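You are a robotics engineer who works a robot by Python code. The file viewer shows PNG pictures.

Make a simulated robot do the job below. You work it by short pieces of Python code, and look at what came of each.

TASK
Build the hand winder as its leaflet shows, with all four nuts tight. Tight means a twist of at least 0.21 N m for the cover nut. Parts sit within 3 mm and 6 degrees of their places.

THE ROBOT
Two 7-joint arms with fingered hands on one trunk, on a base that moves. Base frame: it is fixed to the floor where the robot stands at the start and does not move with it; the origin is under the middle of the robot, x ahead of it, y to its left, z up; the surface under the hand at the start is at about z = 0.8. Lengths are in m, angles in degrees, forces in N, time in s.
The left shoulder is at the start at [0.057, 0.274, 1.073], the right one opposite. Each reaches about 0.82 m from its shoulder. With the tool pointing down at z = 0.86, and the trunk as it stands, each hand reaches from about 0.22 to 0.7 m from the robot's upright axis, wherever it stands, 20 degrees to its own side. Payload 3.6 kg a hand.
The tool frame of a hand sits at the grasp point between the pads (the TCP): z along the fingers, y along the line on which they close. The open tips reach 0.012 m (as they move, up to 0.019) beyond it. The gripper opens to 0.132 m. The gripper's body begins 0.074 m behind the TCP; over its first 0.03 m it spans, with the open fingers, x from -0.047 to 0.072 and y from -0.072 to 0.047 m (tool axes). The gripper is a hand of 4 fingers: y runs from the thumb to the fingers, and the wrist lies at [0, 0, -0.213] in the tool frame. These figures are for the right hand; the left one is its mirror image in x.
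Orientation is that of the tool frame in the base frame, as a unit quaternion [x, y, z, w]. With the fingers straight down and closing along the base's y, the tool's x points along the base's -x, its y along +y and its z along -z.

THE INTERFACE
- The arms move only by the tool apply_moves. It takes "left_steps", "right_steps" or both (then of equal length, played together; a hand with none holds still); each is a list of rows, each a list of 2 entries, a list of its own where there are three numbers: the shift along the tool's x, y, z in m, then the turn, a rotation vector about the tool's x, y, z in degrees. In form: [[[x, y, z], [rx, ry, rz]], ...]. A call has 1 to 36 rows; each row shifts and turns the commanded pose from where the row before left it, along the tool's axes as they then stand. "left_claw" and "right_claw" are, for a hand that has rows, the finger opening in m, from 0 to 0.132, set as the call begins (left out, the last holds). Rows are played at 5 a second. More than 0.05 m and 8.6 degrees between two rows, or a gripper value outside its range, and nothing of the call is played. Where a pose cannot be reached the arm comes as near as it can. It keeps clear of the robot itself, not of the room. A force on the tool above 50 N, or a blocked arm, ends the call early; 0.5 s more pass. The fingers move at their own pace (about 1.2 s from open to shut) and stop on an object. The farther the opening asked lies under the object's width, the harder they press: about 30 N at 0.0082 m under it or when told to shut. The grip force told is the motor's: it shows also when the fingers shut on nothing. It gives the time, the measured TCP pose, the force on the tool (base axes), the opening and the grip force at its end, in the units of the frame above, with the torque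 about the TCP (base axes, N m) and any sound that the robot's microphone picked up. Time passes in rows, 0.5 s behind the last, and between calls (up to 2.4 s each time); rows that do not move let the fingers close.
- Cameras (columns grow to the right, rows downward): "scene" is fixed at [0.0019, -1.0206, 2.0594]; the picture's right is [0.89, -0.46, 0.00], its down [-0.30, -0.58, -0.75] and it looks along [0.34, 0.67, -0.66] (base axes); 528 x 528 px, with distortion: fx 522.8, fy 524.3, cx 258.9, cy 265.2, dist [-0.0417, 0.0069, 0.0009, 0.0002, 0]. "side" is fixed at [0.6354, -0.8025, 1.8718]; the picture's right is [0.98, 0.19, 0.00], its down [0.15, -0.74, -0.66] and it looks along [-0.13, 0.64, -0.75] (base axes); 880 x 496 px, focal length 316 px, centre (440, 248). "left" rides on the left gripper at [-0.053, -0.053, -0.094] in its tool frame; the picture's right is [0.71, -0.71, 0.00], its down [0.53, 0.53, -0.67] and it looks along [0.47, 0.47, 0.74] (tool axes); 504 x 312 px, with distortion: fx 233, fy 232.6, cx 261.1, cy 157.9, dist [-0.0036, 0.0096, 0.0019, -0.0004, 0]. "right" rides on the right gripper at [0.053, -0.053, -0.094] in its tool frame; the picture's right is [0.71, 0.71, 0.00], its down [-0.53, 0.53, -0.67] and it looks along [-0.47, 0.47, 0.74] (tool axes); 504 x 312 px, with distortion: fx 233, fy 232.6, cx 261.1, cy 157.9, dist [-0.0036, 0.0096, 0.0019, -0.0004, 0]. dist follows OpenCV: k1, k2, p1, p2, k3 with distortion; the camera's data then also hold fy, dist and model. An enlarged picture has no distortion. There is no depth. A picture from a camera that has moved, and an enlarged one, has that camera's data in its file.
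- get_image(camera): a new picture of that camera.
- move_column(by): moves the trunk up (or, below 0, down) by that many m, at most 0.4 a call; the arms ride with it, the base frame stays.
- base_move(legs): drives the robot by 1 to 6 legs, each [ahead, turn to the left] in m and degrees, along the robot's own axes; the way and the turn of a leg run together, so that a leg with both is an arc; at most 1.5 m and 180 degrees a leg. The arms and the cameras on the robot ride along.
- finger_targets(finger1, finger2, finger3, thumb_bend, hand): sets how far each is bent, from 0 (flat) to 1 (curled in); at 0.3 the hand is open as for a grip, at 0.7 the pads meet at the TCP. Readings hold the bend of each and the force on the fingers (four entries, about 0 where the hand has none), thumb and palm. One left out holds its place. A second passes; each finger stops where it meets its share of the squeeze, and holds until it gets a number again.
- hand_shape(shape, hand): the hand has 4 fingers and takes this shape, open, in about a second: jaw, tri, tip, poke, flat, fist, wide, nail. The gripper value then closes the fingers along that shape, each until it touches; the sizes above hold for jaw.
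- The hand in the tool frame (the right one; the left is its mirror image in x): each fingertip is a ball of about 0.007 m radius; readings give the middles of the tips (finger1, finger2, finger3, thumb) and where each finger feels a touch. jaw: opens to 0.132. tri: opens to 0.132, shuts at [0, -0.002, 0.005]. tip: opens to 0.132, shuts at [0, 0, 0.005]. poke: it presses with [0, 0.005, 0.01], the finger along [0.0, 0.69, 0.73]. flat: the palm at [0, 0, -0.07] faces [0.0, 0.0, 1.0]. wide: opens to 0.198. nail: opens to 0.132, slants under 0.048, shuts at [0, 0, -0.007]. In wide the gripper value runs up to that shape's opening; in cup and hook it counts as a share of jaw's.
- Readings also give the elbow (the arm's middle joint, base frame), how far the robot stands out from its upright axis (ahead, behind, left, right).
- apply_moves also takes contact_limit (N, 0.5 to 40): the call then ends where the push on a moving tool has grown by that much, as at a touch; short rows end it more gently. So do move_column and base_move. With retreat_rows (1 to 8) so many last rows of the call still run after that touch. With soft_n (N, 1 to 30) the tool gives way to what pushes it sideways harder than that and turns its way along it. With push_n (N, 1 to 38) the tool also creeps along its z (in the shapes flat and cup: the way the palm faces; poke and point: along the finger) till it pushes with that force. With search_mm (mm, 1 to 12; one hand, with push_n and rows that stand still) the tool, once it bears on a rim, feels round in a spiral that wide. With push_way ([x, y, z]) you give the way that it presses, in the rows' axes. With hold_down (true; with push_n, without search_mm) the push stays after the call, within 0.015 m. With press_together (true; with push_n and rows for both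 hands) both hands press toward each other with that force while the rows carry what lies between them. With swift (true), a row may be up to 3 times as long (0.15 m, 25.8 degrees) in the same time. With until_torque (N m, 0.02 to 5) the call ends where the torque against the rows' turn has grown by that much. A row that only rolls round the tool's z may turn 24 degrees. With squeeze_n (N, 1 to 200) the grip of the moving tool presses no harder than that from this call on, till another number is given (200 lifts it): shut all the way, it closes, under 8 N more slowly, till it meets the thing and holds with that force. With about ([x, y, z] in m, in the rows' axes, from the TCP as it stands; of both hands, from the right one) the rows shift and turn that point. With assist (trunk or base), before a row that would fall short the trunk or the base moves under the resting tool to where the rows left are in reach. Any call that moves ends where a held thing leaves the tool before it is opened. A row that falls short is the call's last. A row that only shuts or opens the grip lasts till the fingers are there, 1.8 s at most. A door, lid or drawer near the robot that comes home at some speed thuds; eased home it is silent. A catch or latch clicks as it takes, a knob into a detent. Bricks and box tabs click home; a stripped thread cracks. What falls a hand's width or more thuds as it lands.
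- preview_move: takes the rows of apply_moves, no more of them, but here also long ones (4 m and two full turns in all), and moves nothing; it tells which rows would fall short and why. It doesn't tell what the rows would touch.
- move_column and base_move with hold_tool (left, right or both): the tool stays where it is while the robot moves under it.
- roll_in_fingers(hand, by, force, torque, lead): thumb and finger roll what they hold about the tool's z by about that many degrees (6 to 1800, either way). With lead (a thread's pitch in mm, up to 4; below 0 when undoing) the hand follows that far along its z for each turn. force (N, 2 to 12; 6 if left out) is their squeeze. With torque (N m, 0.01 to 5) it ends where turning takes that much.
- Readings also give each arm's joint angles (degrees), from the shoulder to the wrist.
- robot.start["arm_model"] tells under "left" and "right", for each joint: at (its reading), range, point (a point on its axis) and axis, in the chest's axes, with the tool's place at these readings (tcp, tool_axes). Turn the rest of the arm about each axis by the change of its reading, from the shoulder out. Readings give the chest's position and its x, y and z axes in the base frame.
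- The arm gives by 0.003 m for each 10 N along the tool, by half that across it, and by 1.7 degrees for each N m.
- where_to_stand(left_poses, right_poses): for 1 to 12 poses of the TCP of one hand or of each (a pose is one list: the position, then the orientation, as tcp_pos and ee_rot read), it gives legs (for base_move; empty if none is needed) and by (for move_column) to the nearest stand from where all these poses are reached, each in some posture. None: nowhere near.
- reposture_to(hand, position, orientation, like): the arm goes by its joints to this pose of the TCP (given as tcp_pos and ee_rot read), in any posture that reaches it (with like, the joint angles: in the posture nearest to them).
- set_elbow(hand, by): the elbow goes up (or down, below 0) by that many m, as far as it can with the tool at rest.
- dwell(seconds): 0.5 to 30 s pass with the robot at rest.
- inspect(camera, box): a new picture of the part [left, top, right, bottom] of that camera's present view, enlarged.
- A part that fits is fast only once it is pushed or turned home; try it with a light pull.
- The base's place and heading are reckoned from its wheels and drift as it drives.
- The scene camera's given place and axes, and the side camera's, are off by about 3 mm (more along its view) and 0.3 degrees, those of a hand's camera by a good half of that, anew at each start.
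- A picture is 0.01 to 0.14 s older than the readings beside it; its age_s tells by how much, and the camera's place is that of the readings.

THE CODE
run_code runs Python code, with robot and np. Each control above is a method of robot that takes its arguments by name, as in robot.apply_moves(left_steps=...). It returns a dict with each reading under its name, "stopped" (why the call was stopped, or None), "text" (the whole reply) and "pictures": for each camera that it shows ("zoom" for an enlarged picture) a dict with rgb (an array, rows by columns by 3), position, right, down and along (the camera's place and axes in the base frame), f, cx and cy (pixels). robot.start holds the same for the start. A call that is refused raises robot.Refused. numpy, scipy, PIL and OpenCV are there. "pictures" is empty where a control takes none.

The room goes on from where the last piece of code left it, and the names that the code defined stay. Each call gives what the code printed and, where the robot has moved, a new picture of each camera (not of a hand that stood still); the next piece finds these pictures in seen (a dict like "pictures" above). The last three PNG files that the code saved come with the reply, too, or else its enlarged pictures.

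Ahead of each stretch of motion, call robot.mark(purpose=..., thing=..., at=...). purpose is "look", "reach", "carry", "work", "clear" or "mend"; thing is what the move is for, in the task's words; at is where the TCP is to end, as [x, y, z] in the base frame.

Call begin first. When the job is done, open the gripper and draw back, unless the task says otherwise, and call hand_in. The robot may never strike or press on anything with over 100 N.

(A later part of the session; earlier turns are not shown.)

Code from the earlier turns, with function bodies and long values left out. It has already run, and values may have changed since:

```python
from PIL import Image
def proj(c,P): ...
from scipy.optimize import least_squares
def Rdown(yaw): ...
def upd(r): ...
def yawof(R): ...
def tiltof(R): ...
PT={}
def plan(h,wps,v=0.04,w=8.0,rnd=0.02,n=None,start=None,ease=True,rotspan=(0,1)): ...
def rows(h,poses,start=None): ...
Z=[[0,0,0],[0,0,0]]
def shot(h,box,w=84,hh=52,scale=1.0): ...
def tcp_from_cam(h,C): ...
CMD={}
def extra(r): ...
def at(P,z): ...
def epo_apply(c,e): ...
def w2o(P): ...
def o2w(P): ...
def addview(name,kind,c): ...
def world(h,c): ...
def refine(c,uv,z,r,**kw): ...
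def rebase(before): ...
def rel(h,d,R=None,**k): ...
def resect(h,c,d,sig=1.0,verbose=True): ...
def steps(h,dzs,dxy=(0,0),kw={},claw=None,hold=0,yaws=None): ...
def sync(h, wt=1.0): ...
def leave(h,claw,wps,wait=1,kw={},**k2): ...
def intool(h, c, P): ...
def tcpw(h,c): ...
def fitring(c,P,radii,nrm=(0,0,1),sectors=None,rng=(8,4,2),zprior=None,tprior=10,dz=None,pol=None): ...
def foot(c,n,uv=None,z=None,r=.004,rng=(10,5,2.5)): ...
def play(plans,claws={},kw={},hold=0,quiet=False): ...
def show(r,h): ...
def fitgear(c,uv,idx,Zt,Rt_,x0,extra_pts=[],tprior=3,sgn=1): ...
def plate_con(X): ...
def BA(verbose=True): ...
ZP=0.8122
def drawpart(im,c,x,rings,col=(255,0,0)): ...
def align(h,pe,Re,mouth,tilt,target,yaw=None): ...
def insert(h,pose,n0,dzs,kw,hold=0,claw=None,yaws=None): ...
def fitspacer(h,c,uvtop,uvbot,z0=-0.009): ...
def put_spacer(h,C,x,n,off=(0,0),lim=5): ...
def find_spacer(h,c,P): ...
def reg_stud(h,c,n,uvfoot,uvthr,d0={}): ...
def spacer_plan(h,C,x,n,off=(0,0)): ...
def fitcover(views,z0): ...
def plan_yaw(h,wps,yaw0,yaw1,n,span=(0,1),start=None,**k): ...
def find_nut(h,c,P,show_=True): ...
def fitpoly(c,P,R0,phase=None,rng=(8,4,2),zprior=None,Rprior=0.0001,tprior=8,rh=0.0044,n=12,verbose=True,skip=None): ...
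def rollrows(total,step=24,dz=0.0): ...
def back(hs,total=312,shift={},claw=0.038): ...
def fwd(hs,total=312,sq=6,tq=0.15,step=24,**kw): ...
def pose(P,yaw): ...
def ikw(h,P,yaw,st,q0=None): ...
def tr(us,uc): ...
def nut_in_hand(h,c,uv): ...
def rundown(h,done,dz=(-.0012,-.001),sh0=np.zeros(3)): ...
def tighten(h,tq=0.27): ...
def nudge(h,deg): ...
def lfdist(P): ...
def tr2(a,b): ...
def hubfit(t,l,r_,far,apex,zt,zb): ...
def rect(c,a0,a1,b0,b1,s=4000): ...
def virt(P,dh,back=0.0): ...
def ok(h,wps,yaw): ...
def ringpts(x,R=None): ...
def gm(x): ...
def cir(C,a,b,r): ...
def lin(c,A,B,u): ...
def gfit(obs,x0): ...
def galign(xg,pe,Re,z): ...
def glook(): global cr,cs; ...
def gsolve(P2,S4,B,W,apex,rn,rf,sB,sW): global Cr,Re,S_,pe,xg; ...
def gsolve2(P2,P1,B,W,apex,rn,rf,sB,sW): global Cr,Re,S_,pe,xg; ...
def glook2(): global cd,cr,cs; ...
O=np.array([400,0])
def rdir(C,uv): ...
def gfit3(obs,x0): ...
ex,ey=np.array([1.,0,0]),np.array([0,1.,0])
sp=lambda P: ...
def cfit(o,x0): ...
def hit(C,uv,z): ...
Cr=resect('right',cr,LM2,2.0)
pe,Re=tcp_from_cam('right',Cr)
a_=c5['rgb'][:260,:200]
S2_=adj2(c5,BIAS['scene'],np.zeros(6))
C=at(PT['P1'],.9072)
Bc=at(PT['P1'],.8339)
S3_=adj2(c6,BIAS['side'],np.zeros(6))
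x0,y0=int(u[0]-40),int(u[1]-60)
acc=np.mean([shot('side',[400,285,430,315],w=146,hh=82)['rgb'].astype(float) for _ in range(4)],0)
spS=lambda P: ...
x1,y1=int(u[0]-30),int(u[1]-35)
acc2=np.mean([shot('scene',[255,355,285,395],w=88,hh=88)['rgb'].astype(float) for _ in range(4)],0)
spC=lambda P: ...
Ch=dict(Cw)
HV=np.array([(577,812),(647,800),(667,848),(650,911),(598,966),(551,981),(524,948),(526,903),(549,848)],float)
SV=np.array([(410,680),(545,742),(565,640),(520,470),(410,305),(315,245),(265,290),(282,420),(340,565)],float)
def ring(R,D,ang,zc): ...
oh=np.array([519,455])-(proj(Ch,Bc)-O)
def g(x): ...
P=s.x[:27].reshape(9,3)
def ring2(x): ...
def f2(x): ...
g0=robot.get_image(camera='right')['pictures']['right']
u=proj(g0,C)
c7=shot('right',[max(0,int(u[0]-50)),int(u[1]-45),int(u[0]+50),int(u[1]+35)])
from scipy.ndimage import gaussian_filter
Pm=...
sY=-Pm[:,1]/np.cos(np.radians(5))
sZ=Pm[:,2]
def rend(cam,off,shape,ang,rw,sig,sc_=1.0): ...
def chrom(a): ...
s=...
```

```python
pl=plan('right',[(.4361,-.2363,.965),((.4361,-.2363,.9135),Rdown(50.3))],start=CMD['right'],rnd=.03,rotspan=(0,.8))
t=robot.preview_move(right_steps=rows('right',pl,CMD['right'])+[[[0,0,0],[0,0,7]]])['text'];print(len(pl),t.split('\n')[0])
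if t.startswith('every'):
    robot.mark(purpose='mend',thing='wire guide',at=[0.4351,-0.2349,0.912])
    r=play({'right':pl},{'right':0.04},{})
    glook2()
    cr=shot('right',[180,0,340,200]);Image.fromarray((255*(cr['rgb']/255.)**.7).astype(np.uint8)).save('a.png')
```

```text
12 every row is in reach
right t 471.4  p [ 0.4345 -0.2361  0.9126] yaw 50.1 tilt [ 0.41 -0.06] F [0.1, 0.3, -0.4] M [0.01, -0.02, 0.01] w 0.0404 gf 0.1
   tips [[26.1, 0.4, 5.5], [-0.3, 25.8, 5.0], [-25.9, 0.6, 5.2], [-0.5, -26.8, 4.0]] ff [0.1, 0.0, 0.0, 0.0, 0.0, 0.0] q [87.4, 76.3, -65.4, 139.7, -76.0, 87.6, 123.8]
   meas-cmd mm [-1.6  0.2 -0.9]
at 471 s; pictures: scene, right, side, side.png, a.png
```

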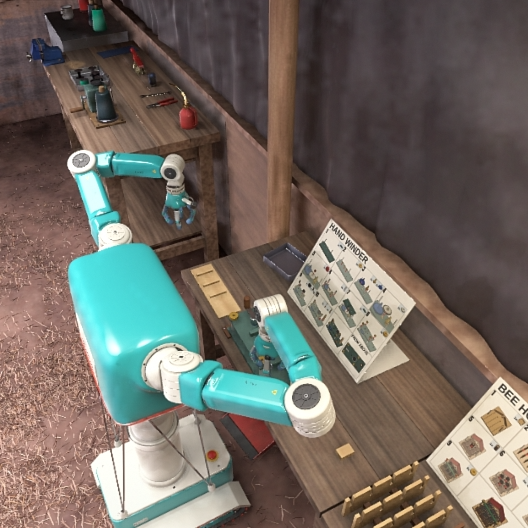

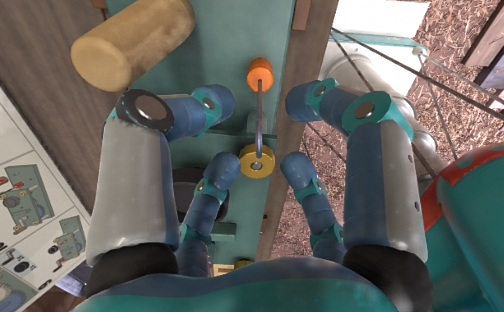

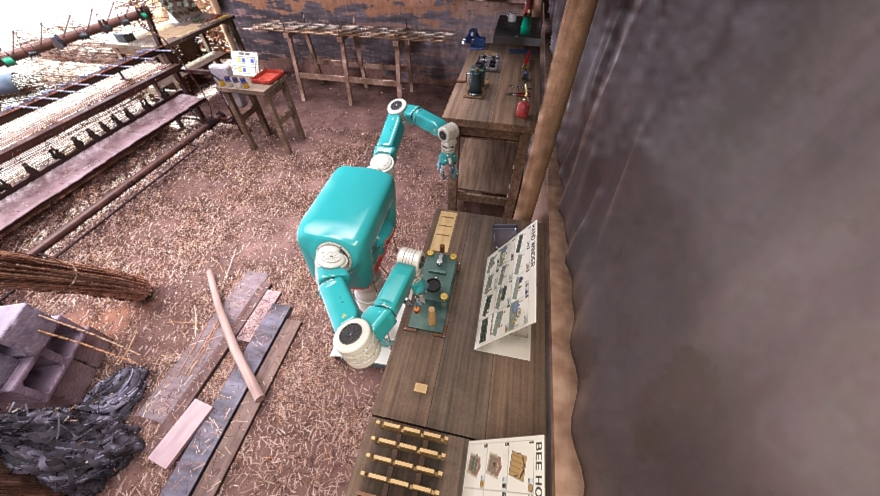

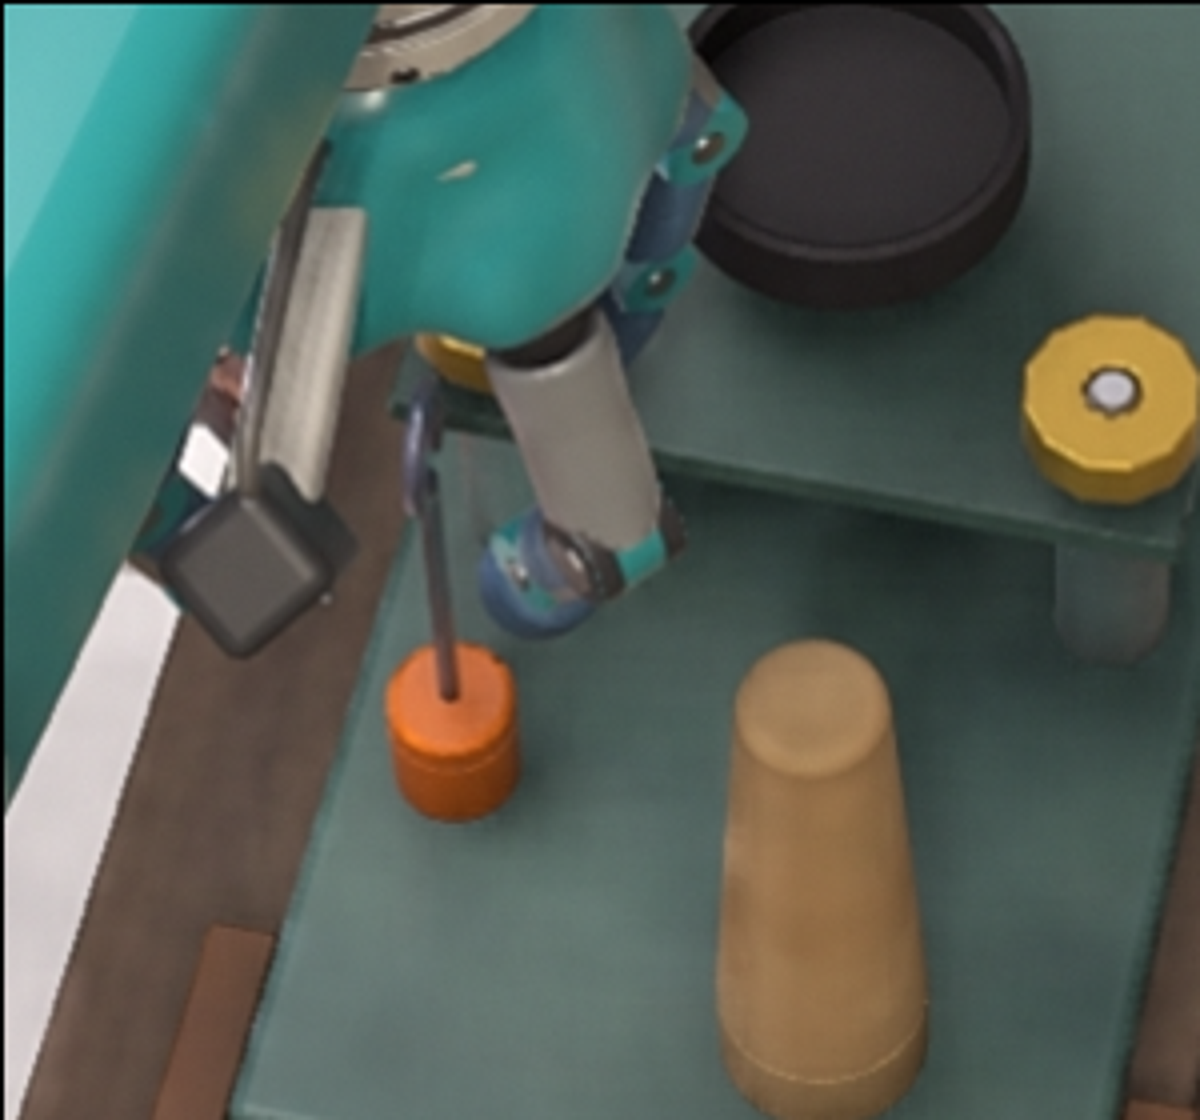

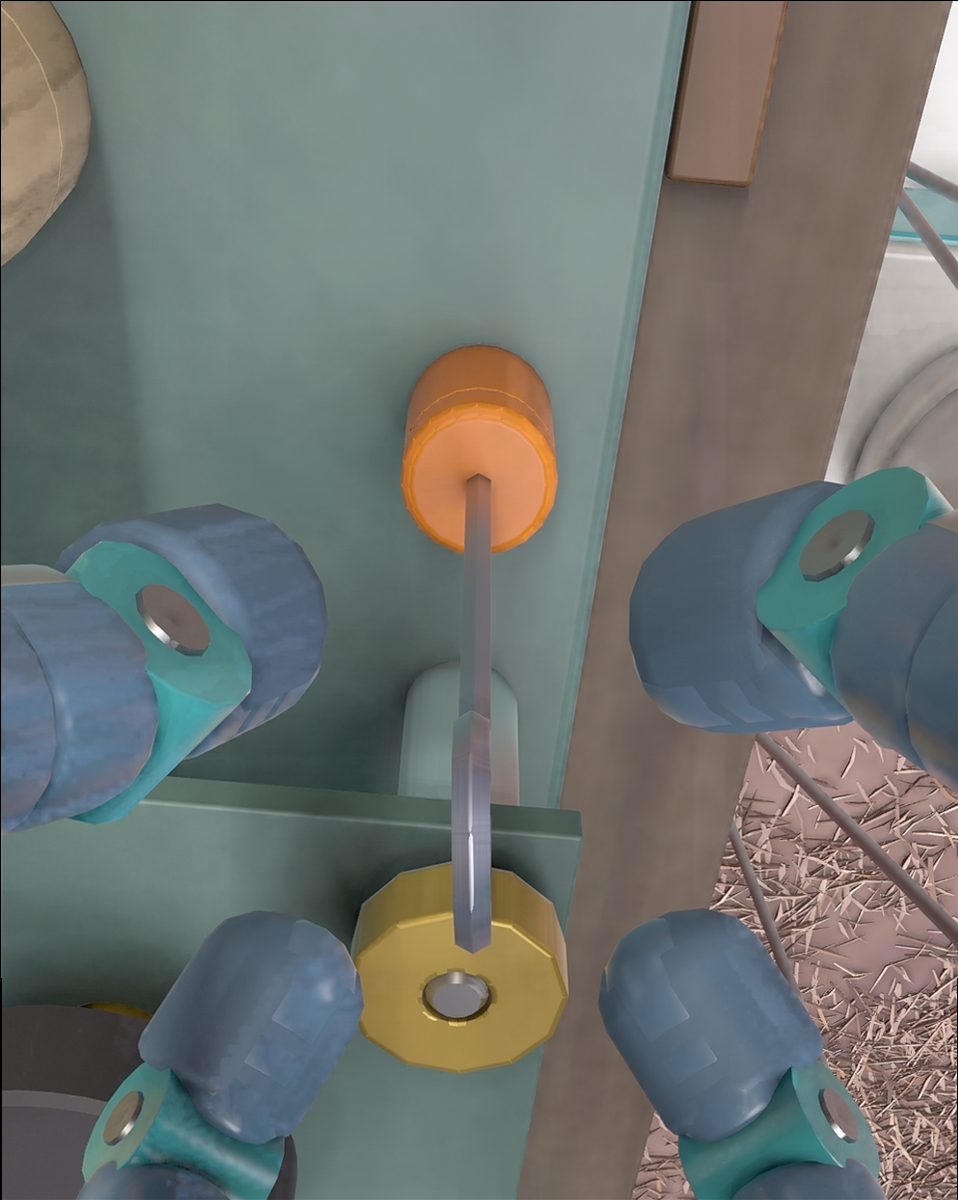

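```python
def ringfit(S3uv,Buv,near,far,stem):
    global Cr,pe,Re
    Cr=resect('right',cr,{tuple(at(PT['S3'],.8785)):np.array(S3uv),tuple(Bc):np.array(Buv)},1.5);pe,Re=tcp_from_cam('right',Cr)
    def f(x):
        e=np.array([np.cos(np.radians(x[1])),np.sin(np.radians(x[1])),0]);Cc=C+[x[0],0,0]
        uv=proj(Cr,cir(Cc,e,np.array([0,0,1.]),.0104))
        return [uv[uv[:,1].argmin(),0]-near[0],uv[uv[:,1].argmax(),0]-far[0],lin(Cr,Bc,Cc,np.array(stem))]
    s=least_squares(f,[0,-86],x_scale=[1e-3,1]);print('tcp',pe,'yaw',yawof(Re),'ring dx, dir',s.x,s.fun.round(1))
    e=np.array([0,1.,0]);uv=proj(Cr,cir(C,e,np.array([0,0,1.]),.0104));print('pred y',uv[:,1].min(),uv[:,1].max(),'ring-tcp mm',((C+[s.x[0],0,0]-pe)*1e3).round(1))
    return s.x
xr=ringfit((458,996),(479,480),(471,712),(473,953),(476,690))
# plate edge direction as a cross-check
a_,b_=hit(Cr,(690,5),ZP-.002),hit(Cr,(560,805),ZP-.002);print('plate edge',np.degrees(np.arctan2(*(a_-b_)[1::-1])))
```

```text
resect [-0.4  0.4 -1.2] [-0.01  0.01  0.03] res [ 0.4 -1.2 -0.3  1. ]
Traceback (most recent call last):
  File "code250", line 12, in <module>
    xr=ringfit((458,996),(479,480),(471,712),(473,953),(476,690))
  File "code250", line 9, in ringfit
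    s=least_squares(f,[0,-86],x_scale=[1e-3,1]);print('tcp',pe,'yaw',yawof(Re),'ring dx, dir',s.x,s.fun.round(1))
  File "code250", line 7, in f
    uv=proj(Cr,cir(Cc,e,np.array([0,0,1.]),.0104))
               ~~~^^^^^^^^^^^^^^^^^^^^^^^^^^^^^^^
  File "code182", line 10, in cir
    def cir(C,a,b,r): return C+r*(np.outer(np.cos(TH),a)+np.outer(np.sin(TH),b))
                             ~^~~~~~~~~~~~~~~~~~~~~~~~~~~~~~~~~~~~~~~~~~~~~~~~~~
ValueError: operands could not be broadcast together with shapes (6,) (721,3)
at 471 s; pictures: none, as the robot has not moved
```

```python
C=np.array(C);Bc=np.array(Bc)
xr=ringfit((458,996),(479,480),(471,712),(473,953),(476,690))
a_,b_=hit(Cr,(690,5),ZP-.002),hit(Cr,(560,805),ZP-.002);print('plate edge',np.degrees(np.arctan2(*(a_-b_)[1::-1])))
```

```text
resect [-0.4  0.4 -1.2] [-0.01  0.01  0.03] res [ 0.4 -1.2 -0.3  1. ]
tcp [ 0.4342 -0.2343  0.9114] yaw 49.96621395478343 ring dx, dir [ -0.0001 -84.3345] [ 0.3  0.3 -1. ]
pred y 714.5139988391301 953.5306353455087 ring-tcp mm [ 0.7 -0.6 -4.2]
plate edge -90.59326995692041
at 471 s; pictures: none, as the robot has not moved
```

```python
p,R=CMD['right']
r=play({'right':[(p+[.0007,-.0006,0],R)]*2},{'right':0.0},dict(squeeze_n=8),hold=1)
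cr=shot('right',[180,0,340,200]);Image.fromarray((255*(cr['rgb']/255.)**.7).astype(np.uint8)).save('a.png')
```

```text
right t 473.7  p [ 0.435  -0.236   0.9125] yaw 50.1 tilt [ 0.41 -0.06] F [0.1, -0.7, -0.4] M [-0.02, 0.04, -0.04] w 0.0057 gf 5.7
   tips [[9.7, 0.4, 5.2], [-0.5, 6.9, 5.3], [-7.7, 0.2, 4.2], [1.1, -8.9, 5.1]] ff [7.6, 6.9, 6.3, 0.0, 7.2, 0.1] q [87.2, 76.5, -65.5, 139.6, -76.1, 87.6, 123.5]
   meas-cmd mm [-1.8  0.9 -1. ]
  >> left_mean force: [0.16, -0.03, 0.08]
  >> right_mean force: [0.06, -0.62, 0.23]
  >> right_touch: [[0.0064, -0.0032, 0.005], [-0.0029, 0.0058, 0.0075], [-0.006, 0.0034, 0.0082], [0.0032, -0.0058, 0.0054]]
at 474 s; pictures: scene, right, side, a.png
```

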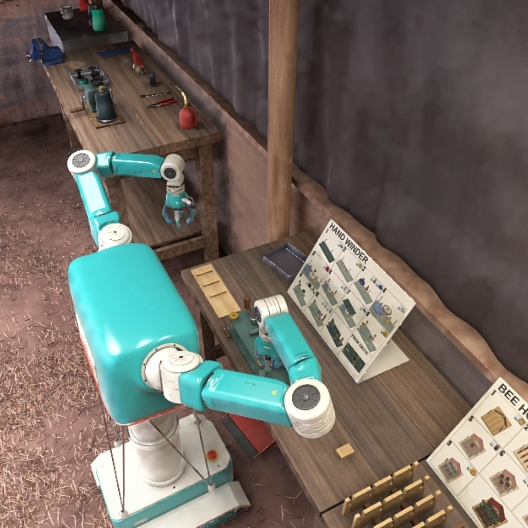

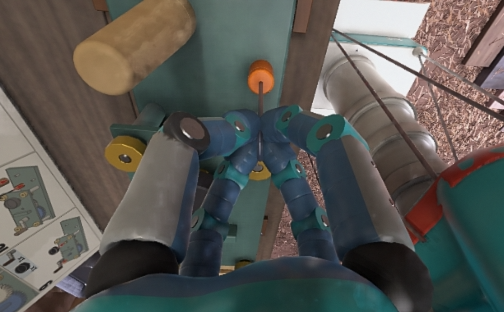

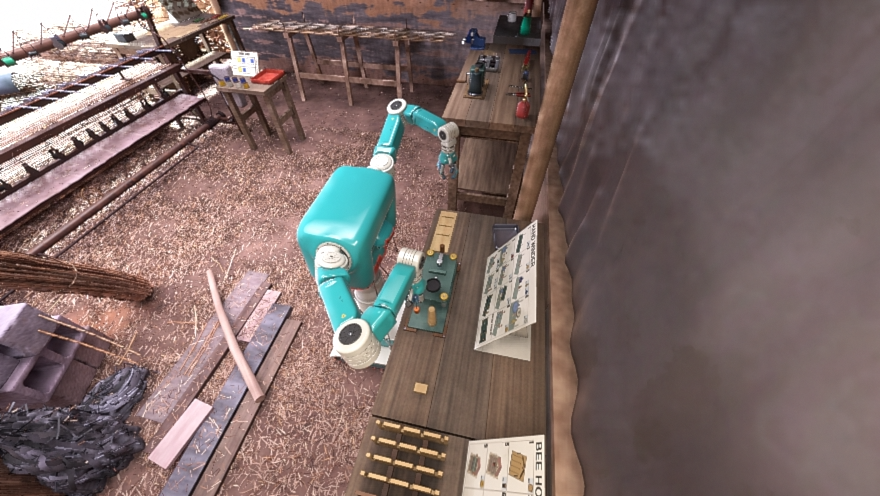

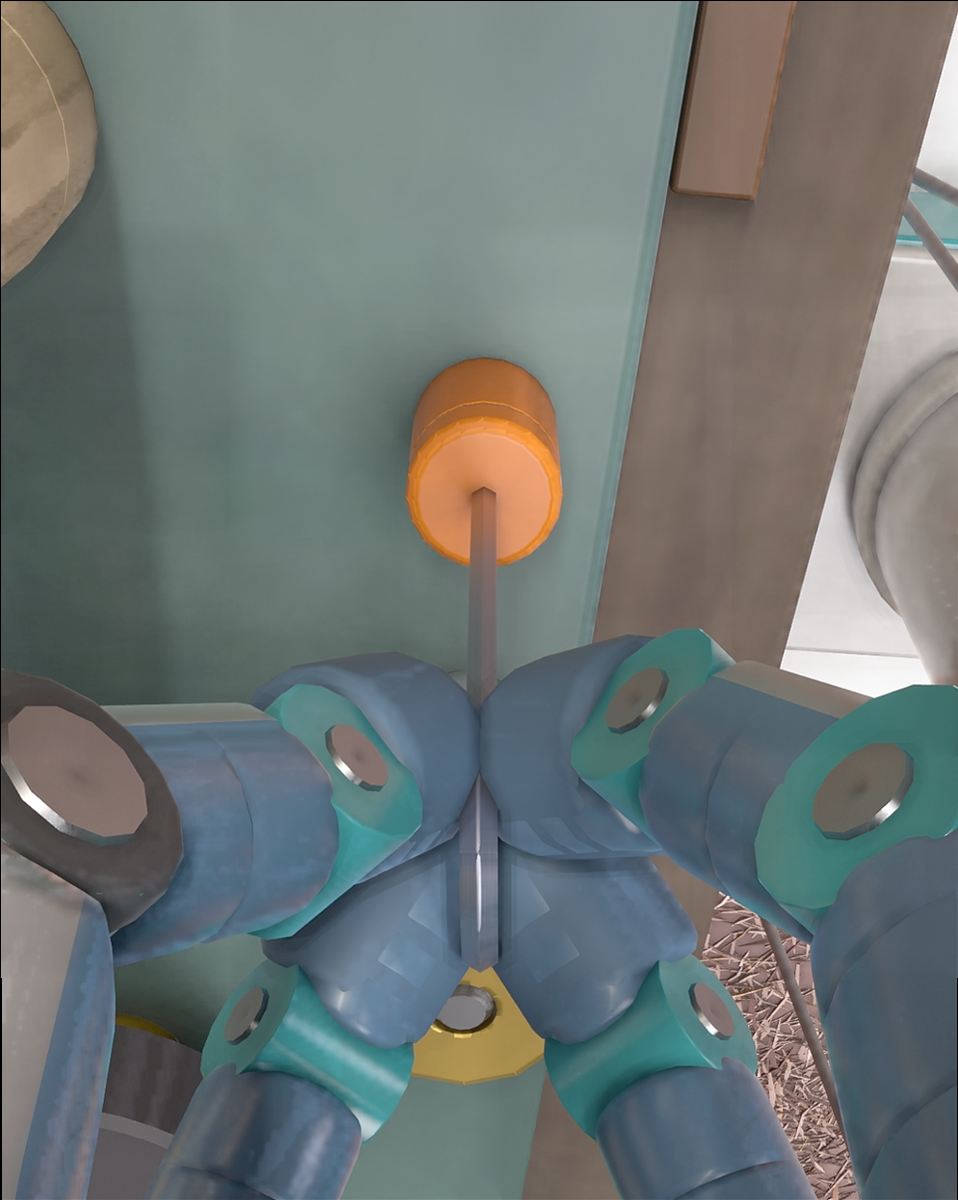

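```python
r=steps('right',[0]*4,yaws=[-1.2,-2.0,-2.0,-1.3],kw=dict(until_torque=0.12),hold=1)
cr=shot('right',[180,0,340,200]);Image.fromarray((255*(cr['rgb']/255.)**.7).astype(np.uint8)).save('a.png')
```

```text
right t 474.9  p [ 0.435  -0.2374  0.9128] yaw 43.7 tilt [ 0.19 -0.17] F [0.6, -1.3, 0.1] M [0.02, -0.01, 0.0] w 0.0056 gf 5.0
   tips [[9.7, 0.4, 5.2], [0.3, 4.7, 3.5], [-5.8, -0.2, 3.9], [1.1, -8.9, 5.1]] ff [8.1, 0.0, 0.1, 0.0, 7.5, 0.0] q [87.7, 76.4, -65.7, 139.4, -75.7, 87.7, 129.8]
   meas-cmd mm [-1.8 -0.5 -0.7]
  >> right_touch: [[0.0041, -0.0012, 0.004], -, -, [0.0018, -0.0052, 0.0045]]
  >> heard: pop
at 475 s; pictures: scene, right, side, a.png
```

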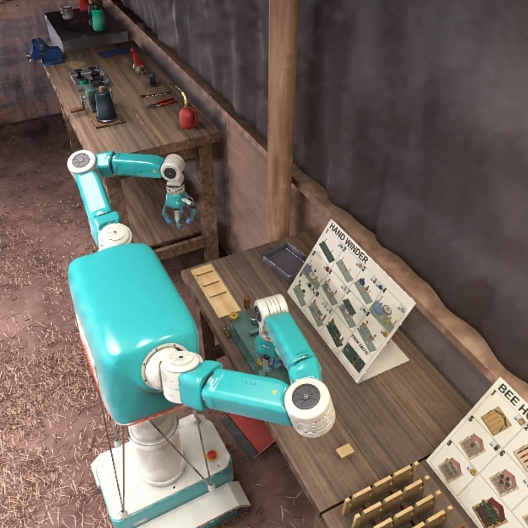

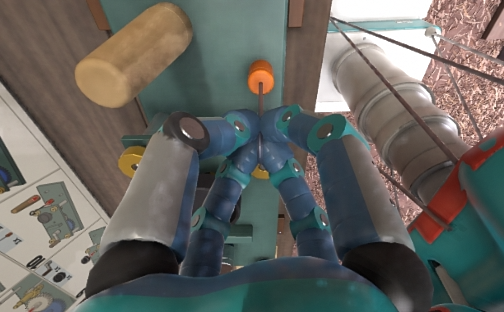

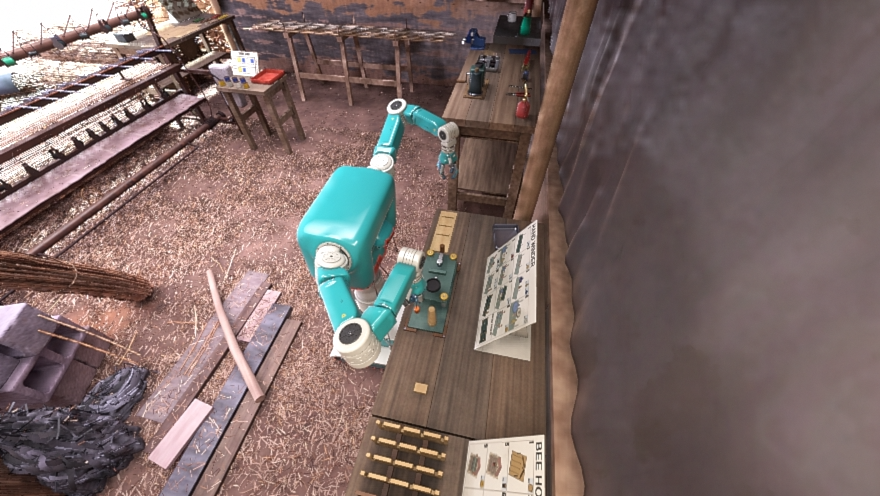

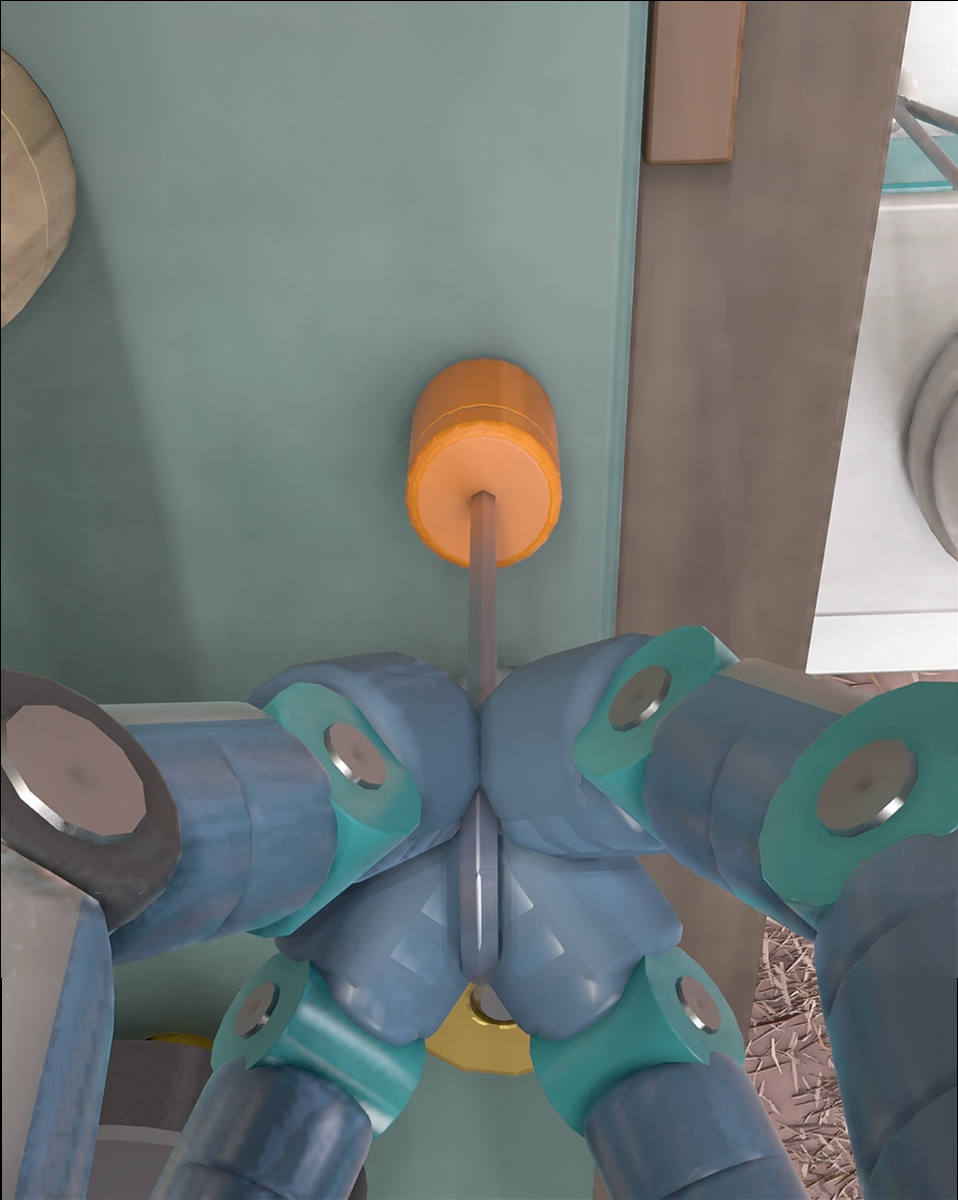

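```python
jig=hit(Cr,(748,186),.8058),hit(Cr,(669,179),.8058)   # corners from the picture before the grip
Cr=resect('right',cr,{tuple(jig[0]):np.array([732,163]),tuple(jig[1]):np.array([646,163]),tuple(at(PT['S3'],.8785)):np.array([498,1002])},2.0);pe,Re=tcp_from_cam('right',Cr);print(pe,yawof(Re),tiltof(Re))
print('seated would show: B',proj(Cr,Bc),'apex',proj(Cr,cir(np.array(at(PT['P1'],ZP+.0005)),ex,ey,.01))[:,1].min())
uv=proj(Cr,cir(C,ey,np.array([0,0,1.]),.0104));print('far end',uv[uv[:,1].argmax()])
cs=shot('side',[398,280,448,325],w=146,hh=82);a_=cs['rgb'][:280,:300];Image.fromarray(a_).resize((a_.shape[1]*4,a_.shape[0]*4),Image.BICUBIC).save('side.png')
```

```text
resect [-0.2  0.8 -1.7] [ 0.03 -0.1   0.1 ] res [-2.2 -0.2  0.1  1.1  2.1 -1.1]
[ 0.4347 -0.2352  0.9114] 43.649040074397114 [0.3261 0.0516]
seated would show: B [480.5831 489.0195] apex 349.16835252948374
far end [478.3102 962.6235]
at 475 s; pictures: side.png
```

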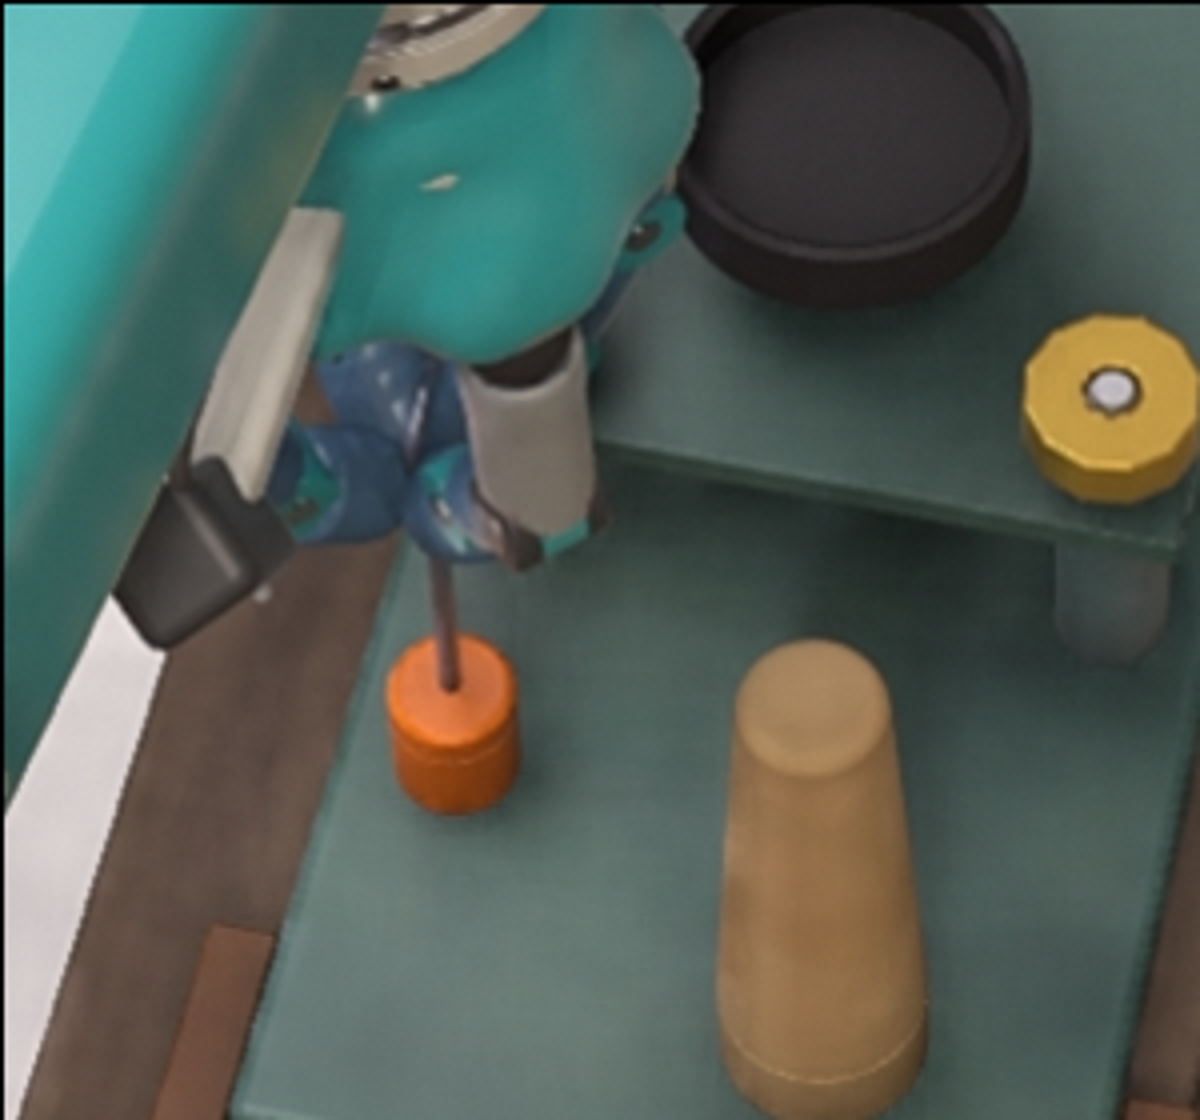

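```python
robot.mark(purpose='mend',thing='wire guide',at=[0.4351,-0.2355,0.908])
r=steps('right',[-.001]*7,kw=dict(contact_limit=7.0))
heard=[l for l in r['text'].split('\n') if l.startswith('heard')];print(heard)
if heard and heard[-1].strip().endswith('snap'):
    r=upd(robot.apply_moves(right_steps=[Z],right_claw=0.04));show(r,'right');extra(r)
cr=shot('right',[180,0,340,200]);Image.fromarray((255*(cr['rgb']/255.)**.7).astype(np.uint8)).save('a.png')
cs=shot('side',[398,280,448,325],w=146,hh=82);a_=cs['rgb'][:280,:300];Image.fromarray(a_).resize((a_.shape[1]*4,a_.shape[0]*4),Image.BICUBIC).save('side.png')
```

```text
right t 476.6 STOPPED p [ 0.435  -0.2371  0.9108] yaw 43.8 tilt [ 0.3  -0.13] F [0.4, -1.0, 2.2] M [0.0, 0.0, 0.0] w 0.0054 gf 8.1
   tips [[9.2, -0.9, 3.9], [0.4, 4.1, 2.4], [-5.1, -0.2, 4.5], [1.1, -8.9, 5.1]] ff [10.6, 0.0, 7.4, 0.0, 9.6, 0.0] q [87.4, 76.3, -65.8, 139.5, -76.1, 87.6, 129.8]
   meas-cmd mm [-1.8 -0.2  4.3]
  >> right_touch: [[0.0053, -0.0007, 0.0042], -, [-0.005, 0.0018, 0.0068], [0.0022, -0.0046, 0.0049]]
  >> stopped in row 6 (right hand): the force on the tool changed by as much as was asked; the commanded pose now lies on the row's line, as far along as the tool got
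[]
at 477 s; pictures: scene, side, a.png, side.png
```

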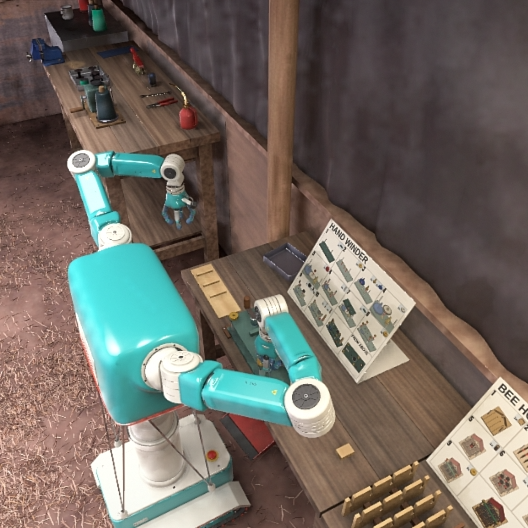

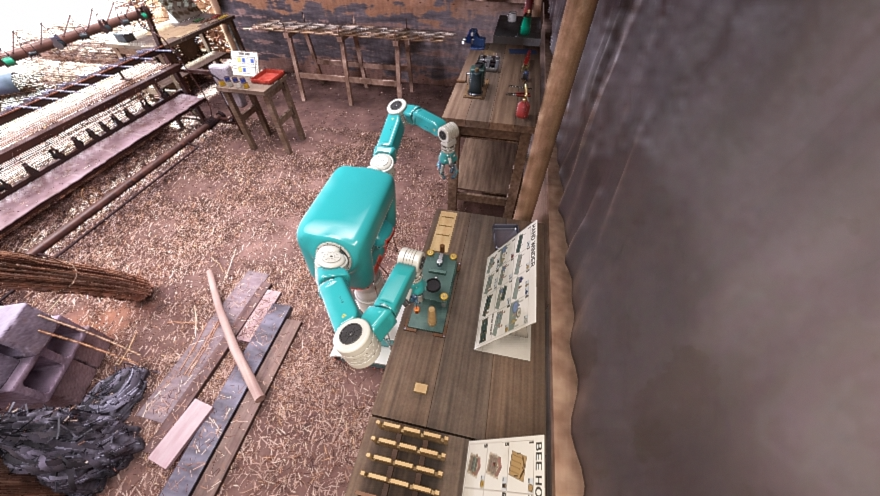

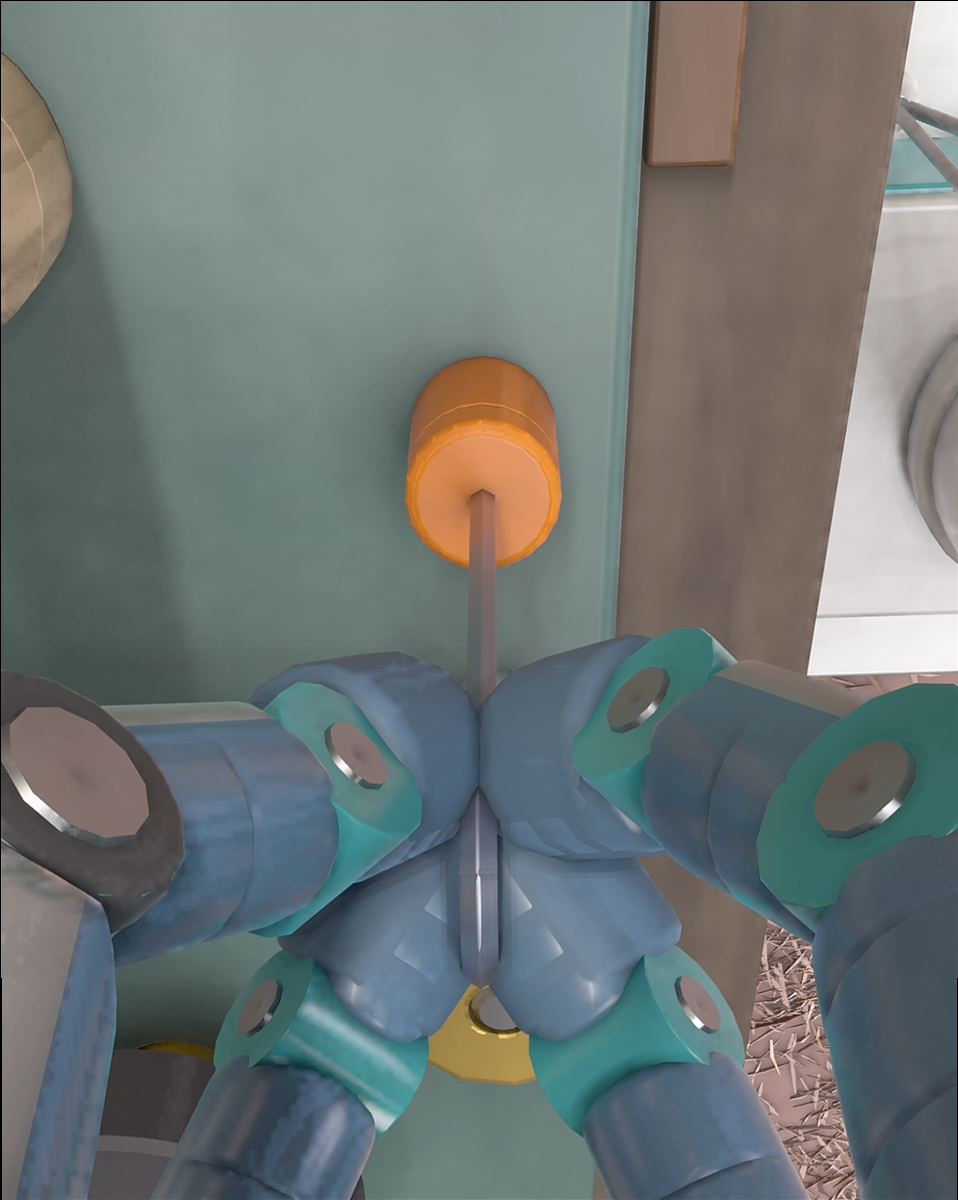

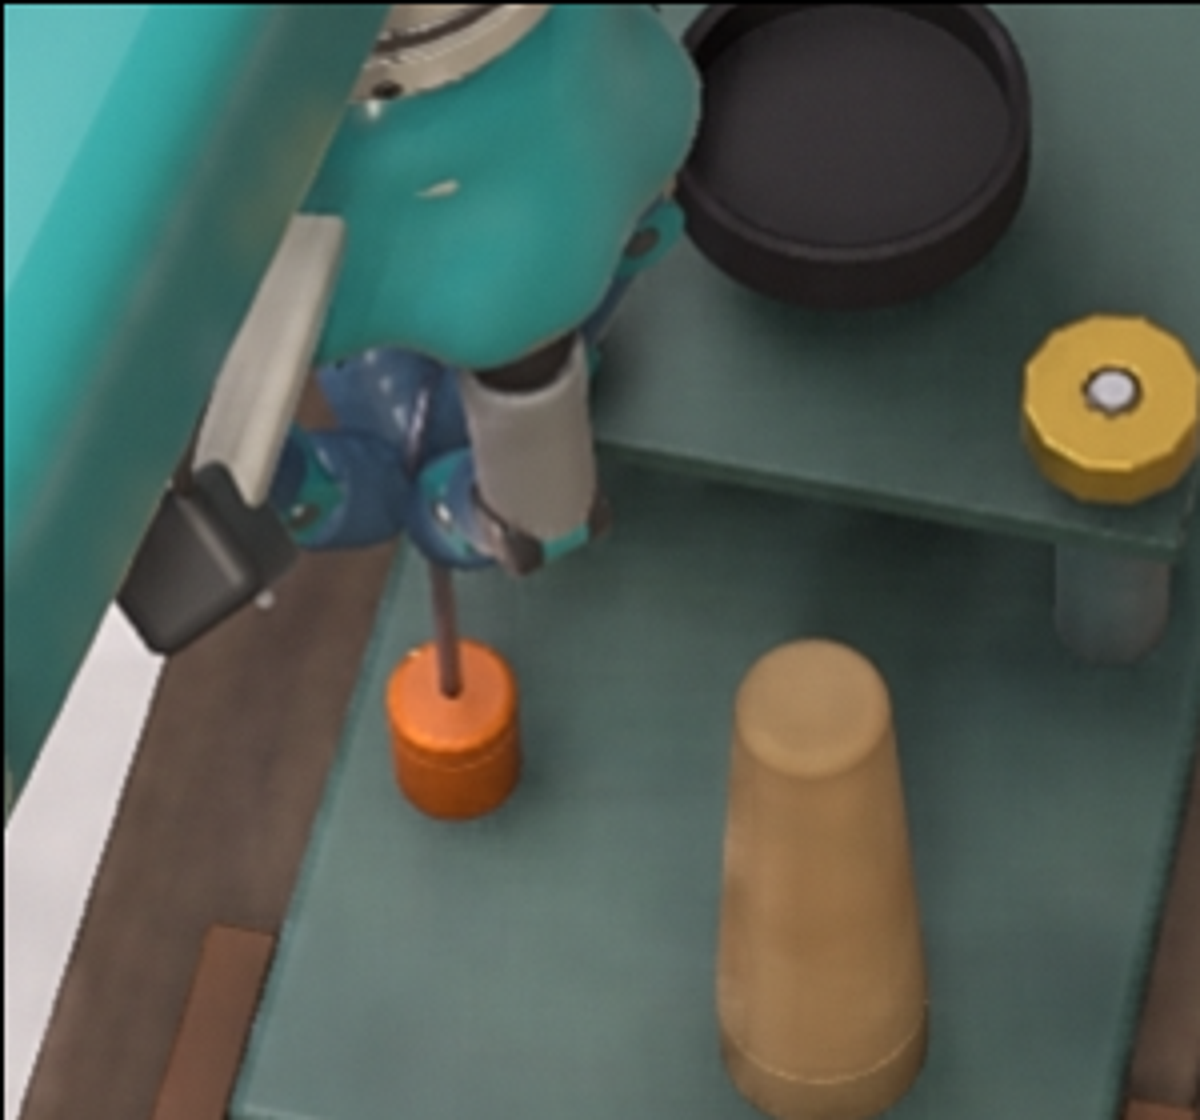

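```python
r=steps('right',[-.001]*6,dxy=(0,-.0005),kw=dict(contact_limit=13.0))
heard=[l for l in r['text'].split('\n') if l.startswith('heard')];print(heard)
if heard and heard[-1].strip().endswith('snap'):
    r=upd(robot.apply_moves(right_steps=[Z],right_claw=0.04));show(r,'right');extra(r)
cr=shot('right',[180,0,340,200]);Image.fromarray((255*(cr['rgb']/255.)**.7).astype(np.uint8)).save('a.png')
cs=shot('side',[398,280,448,325],w=146,hh=82);a_=cs['rgb'][:280,:300];Image.fromarray(a_).resize((a_.shape[1]*4,a_.shape[0]*4),Image.BICUBIC).save('side.png')
```

```text
right t 478.1  p [ 0.4361 -0.2361  0.9114] yaw 43.5 tilt [ 0.4  -0.09] F [-0.5, -1.9, 14.2] M [0.03, -0.01, -0.02] w 0.0061 gf 8.0
   tips [[8.4, -0.4, 4.3], [-0.4, 4.4, 2.3], [-5.4, -0.5, 3.2], [1.1, -8.9, 5.1]] ff [11.3, 17.5, 13.3, 0.0, 10.3, 0.0] q [87.1, 76.4, -65.7, 139.6, -76.5, 87.4, 129.8]
   meas-cmd mm [1.1 1.5 6.6]
  >> right_touch: [[0.005, -0.0008, 0.0043], [-0.0008, 0.0044, 0.008], [-0.0052, 0.0016, 0.0084], [0.0023, -0.0057, 0.0042]]
[]
at 478 s; pictures: scene, side, a.png, side.png
```

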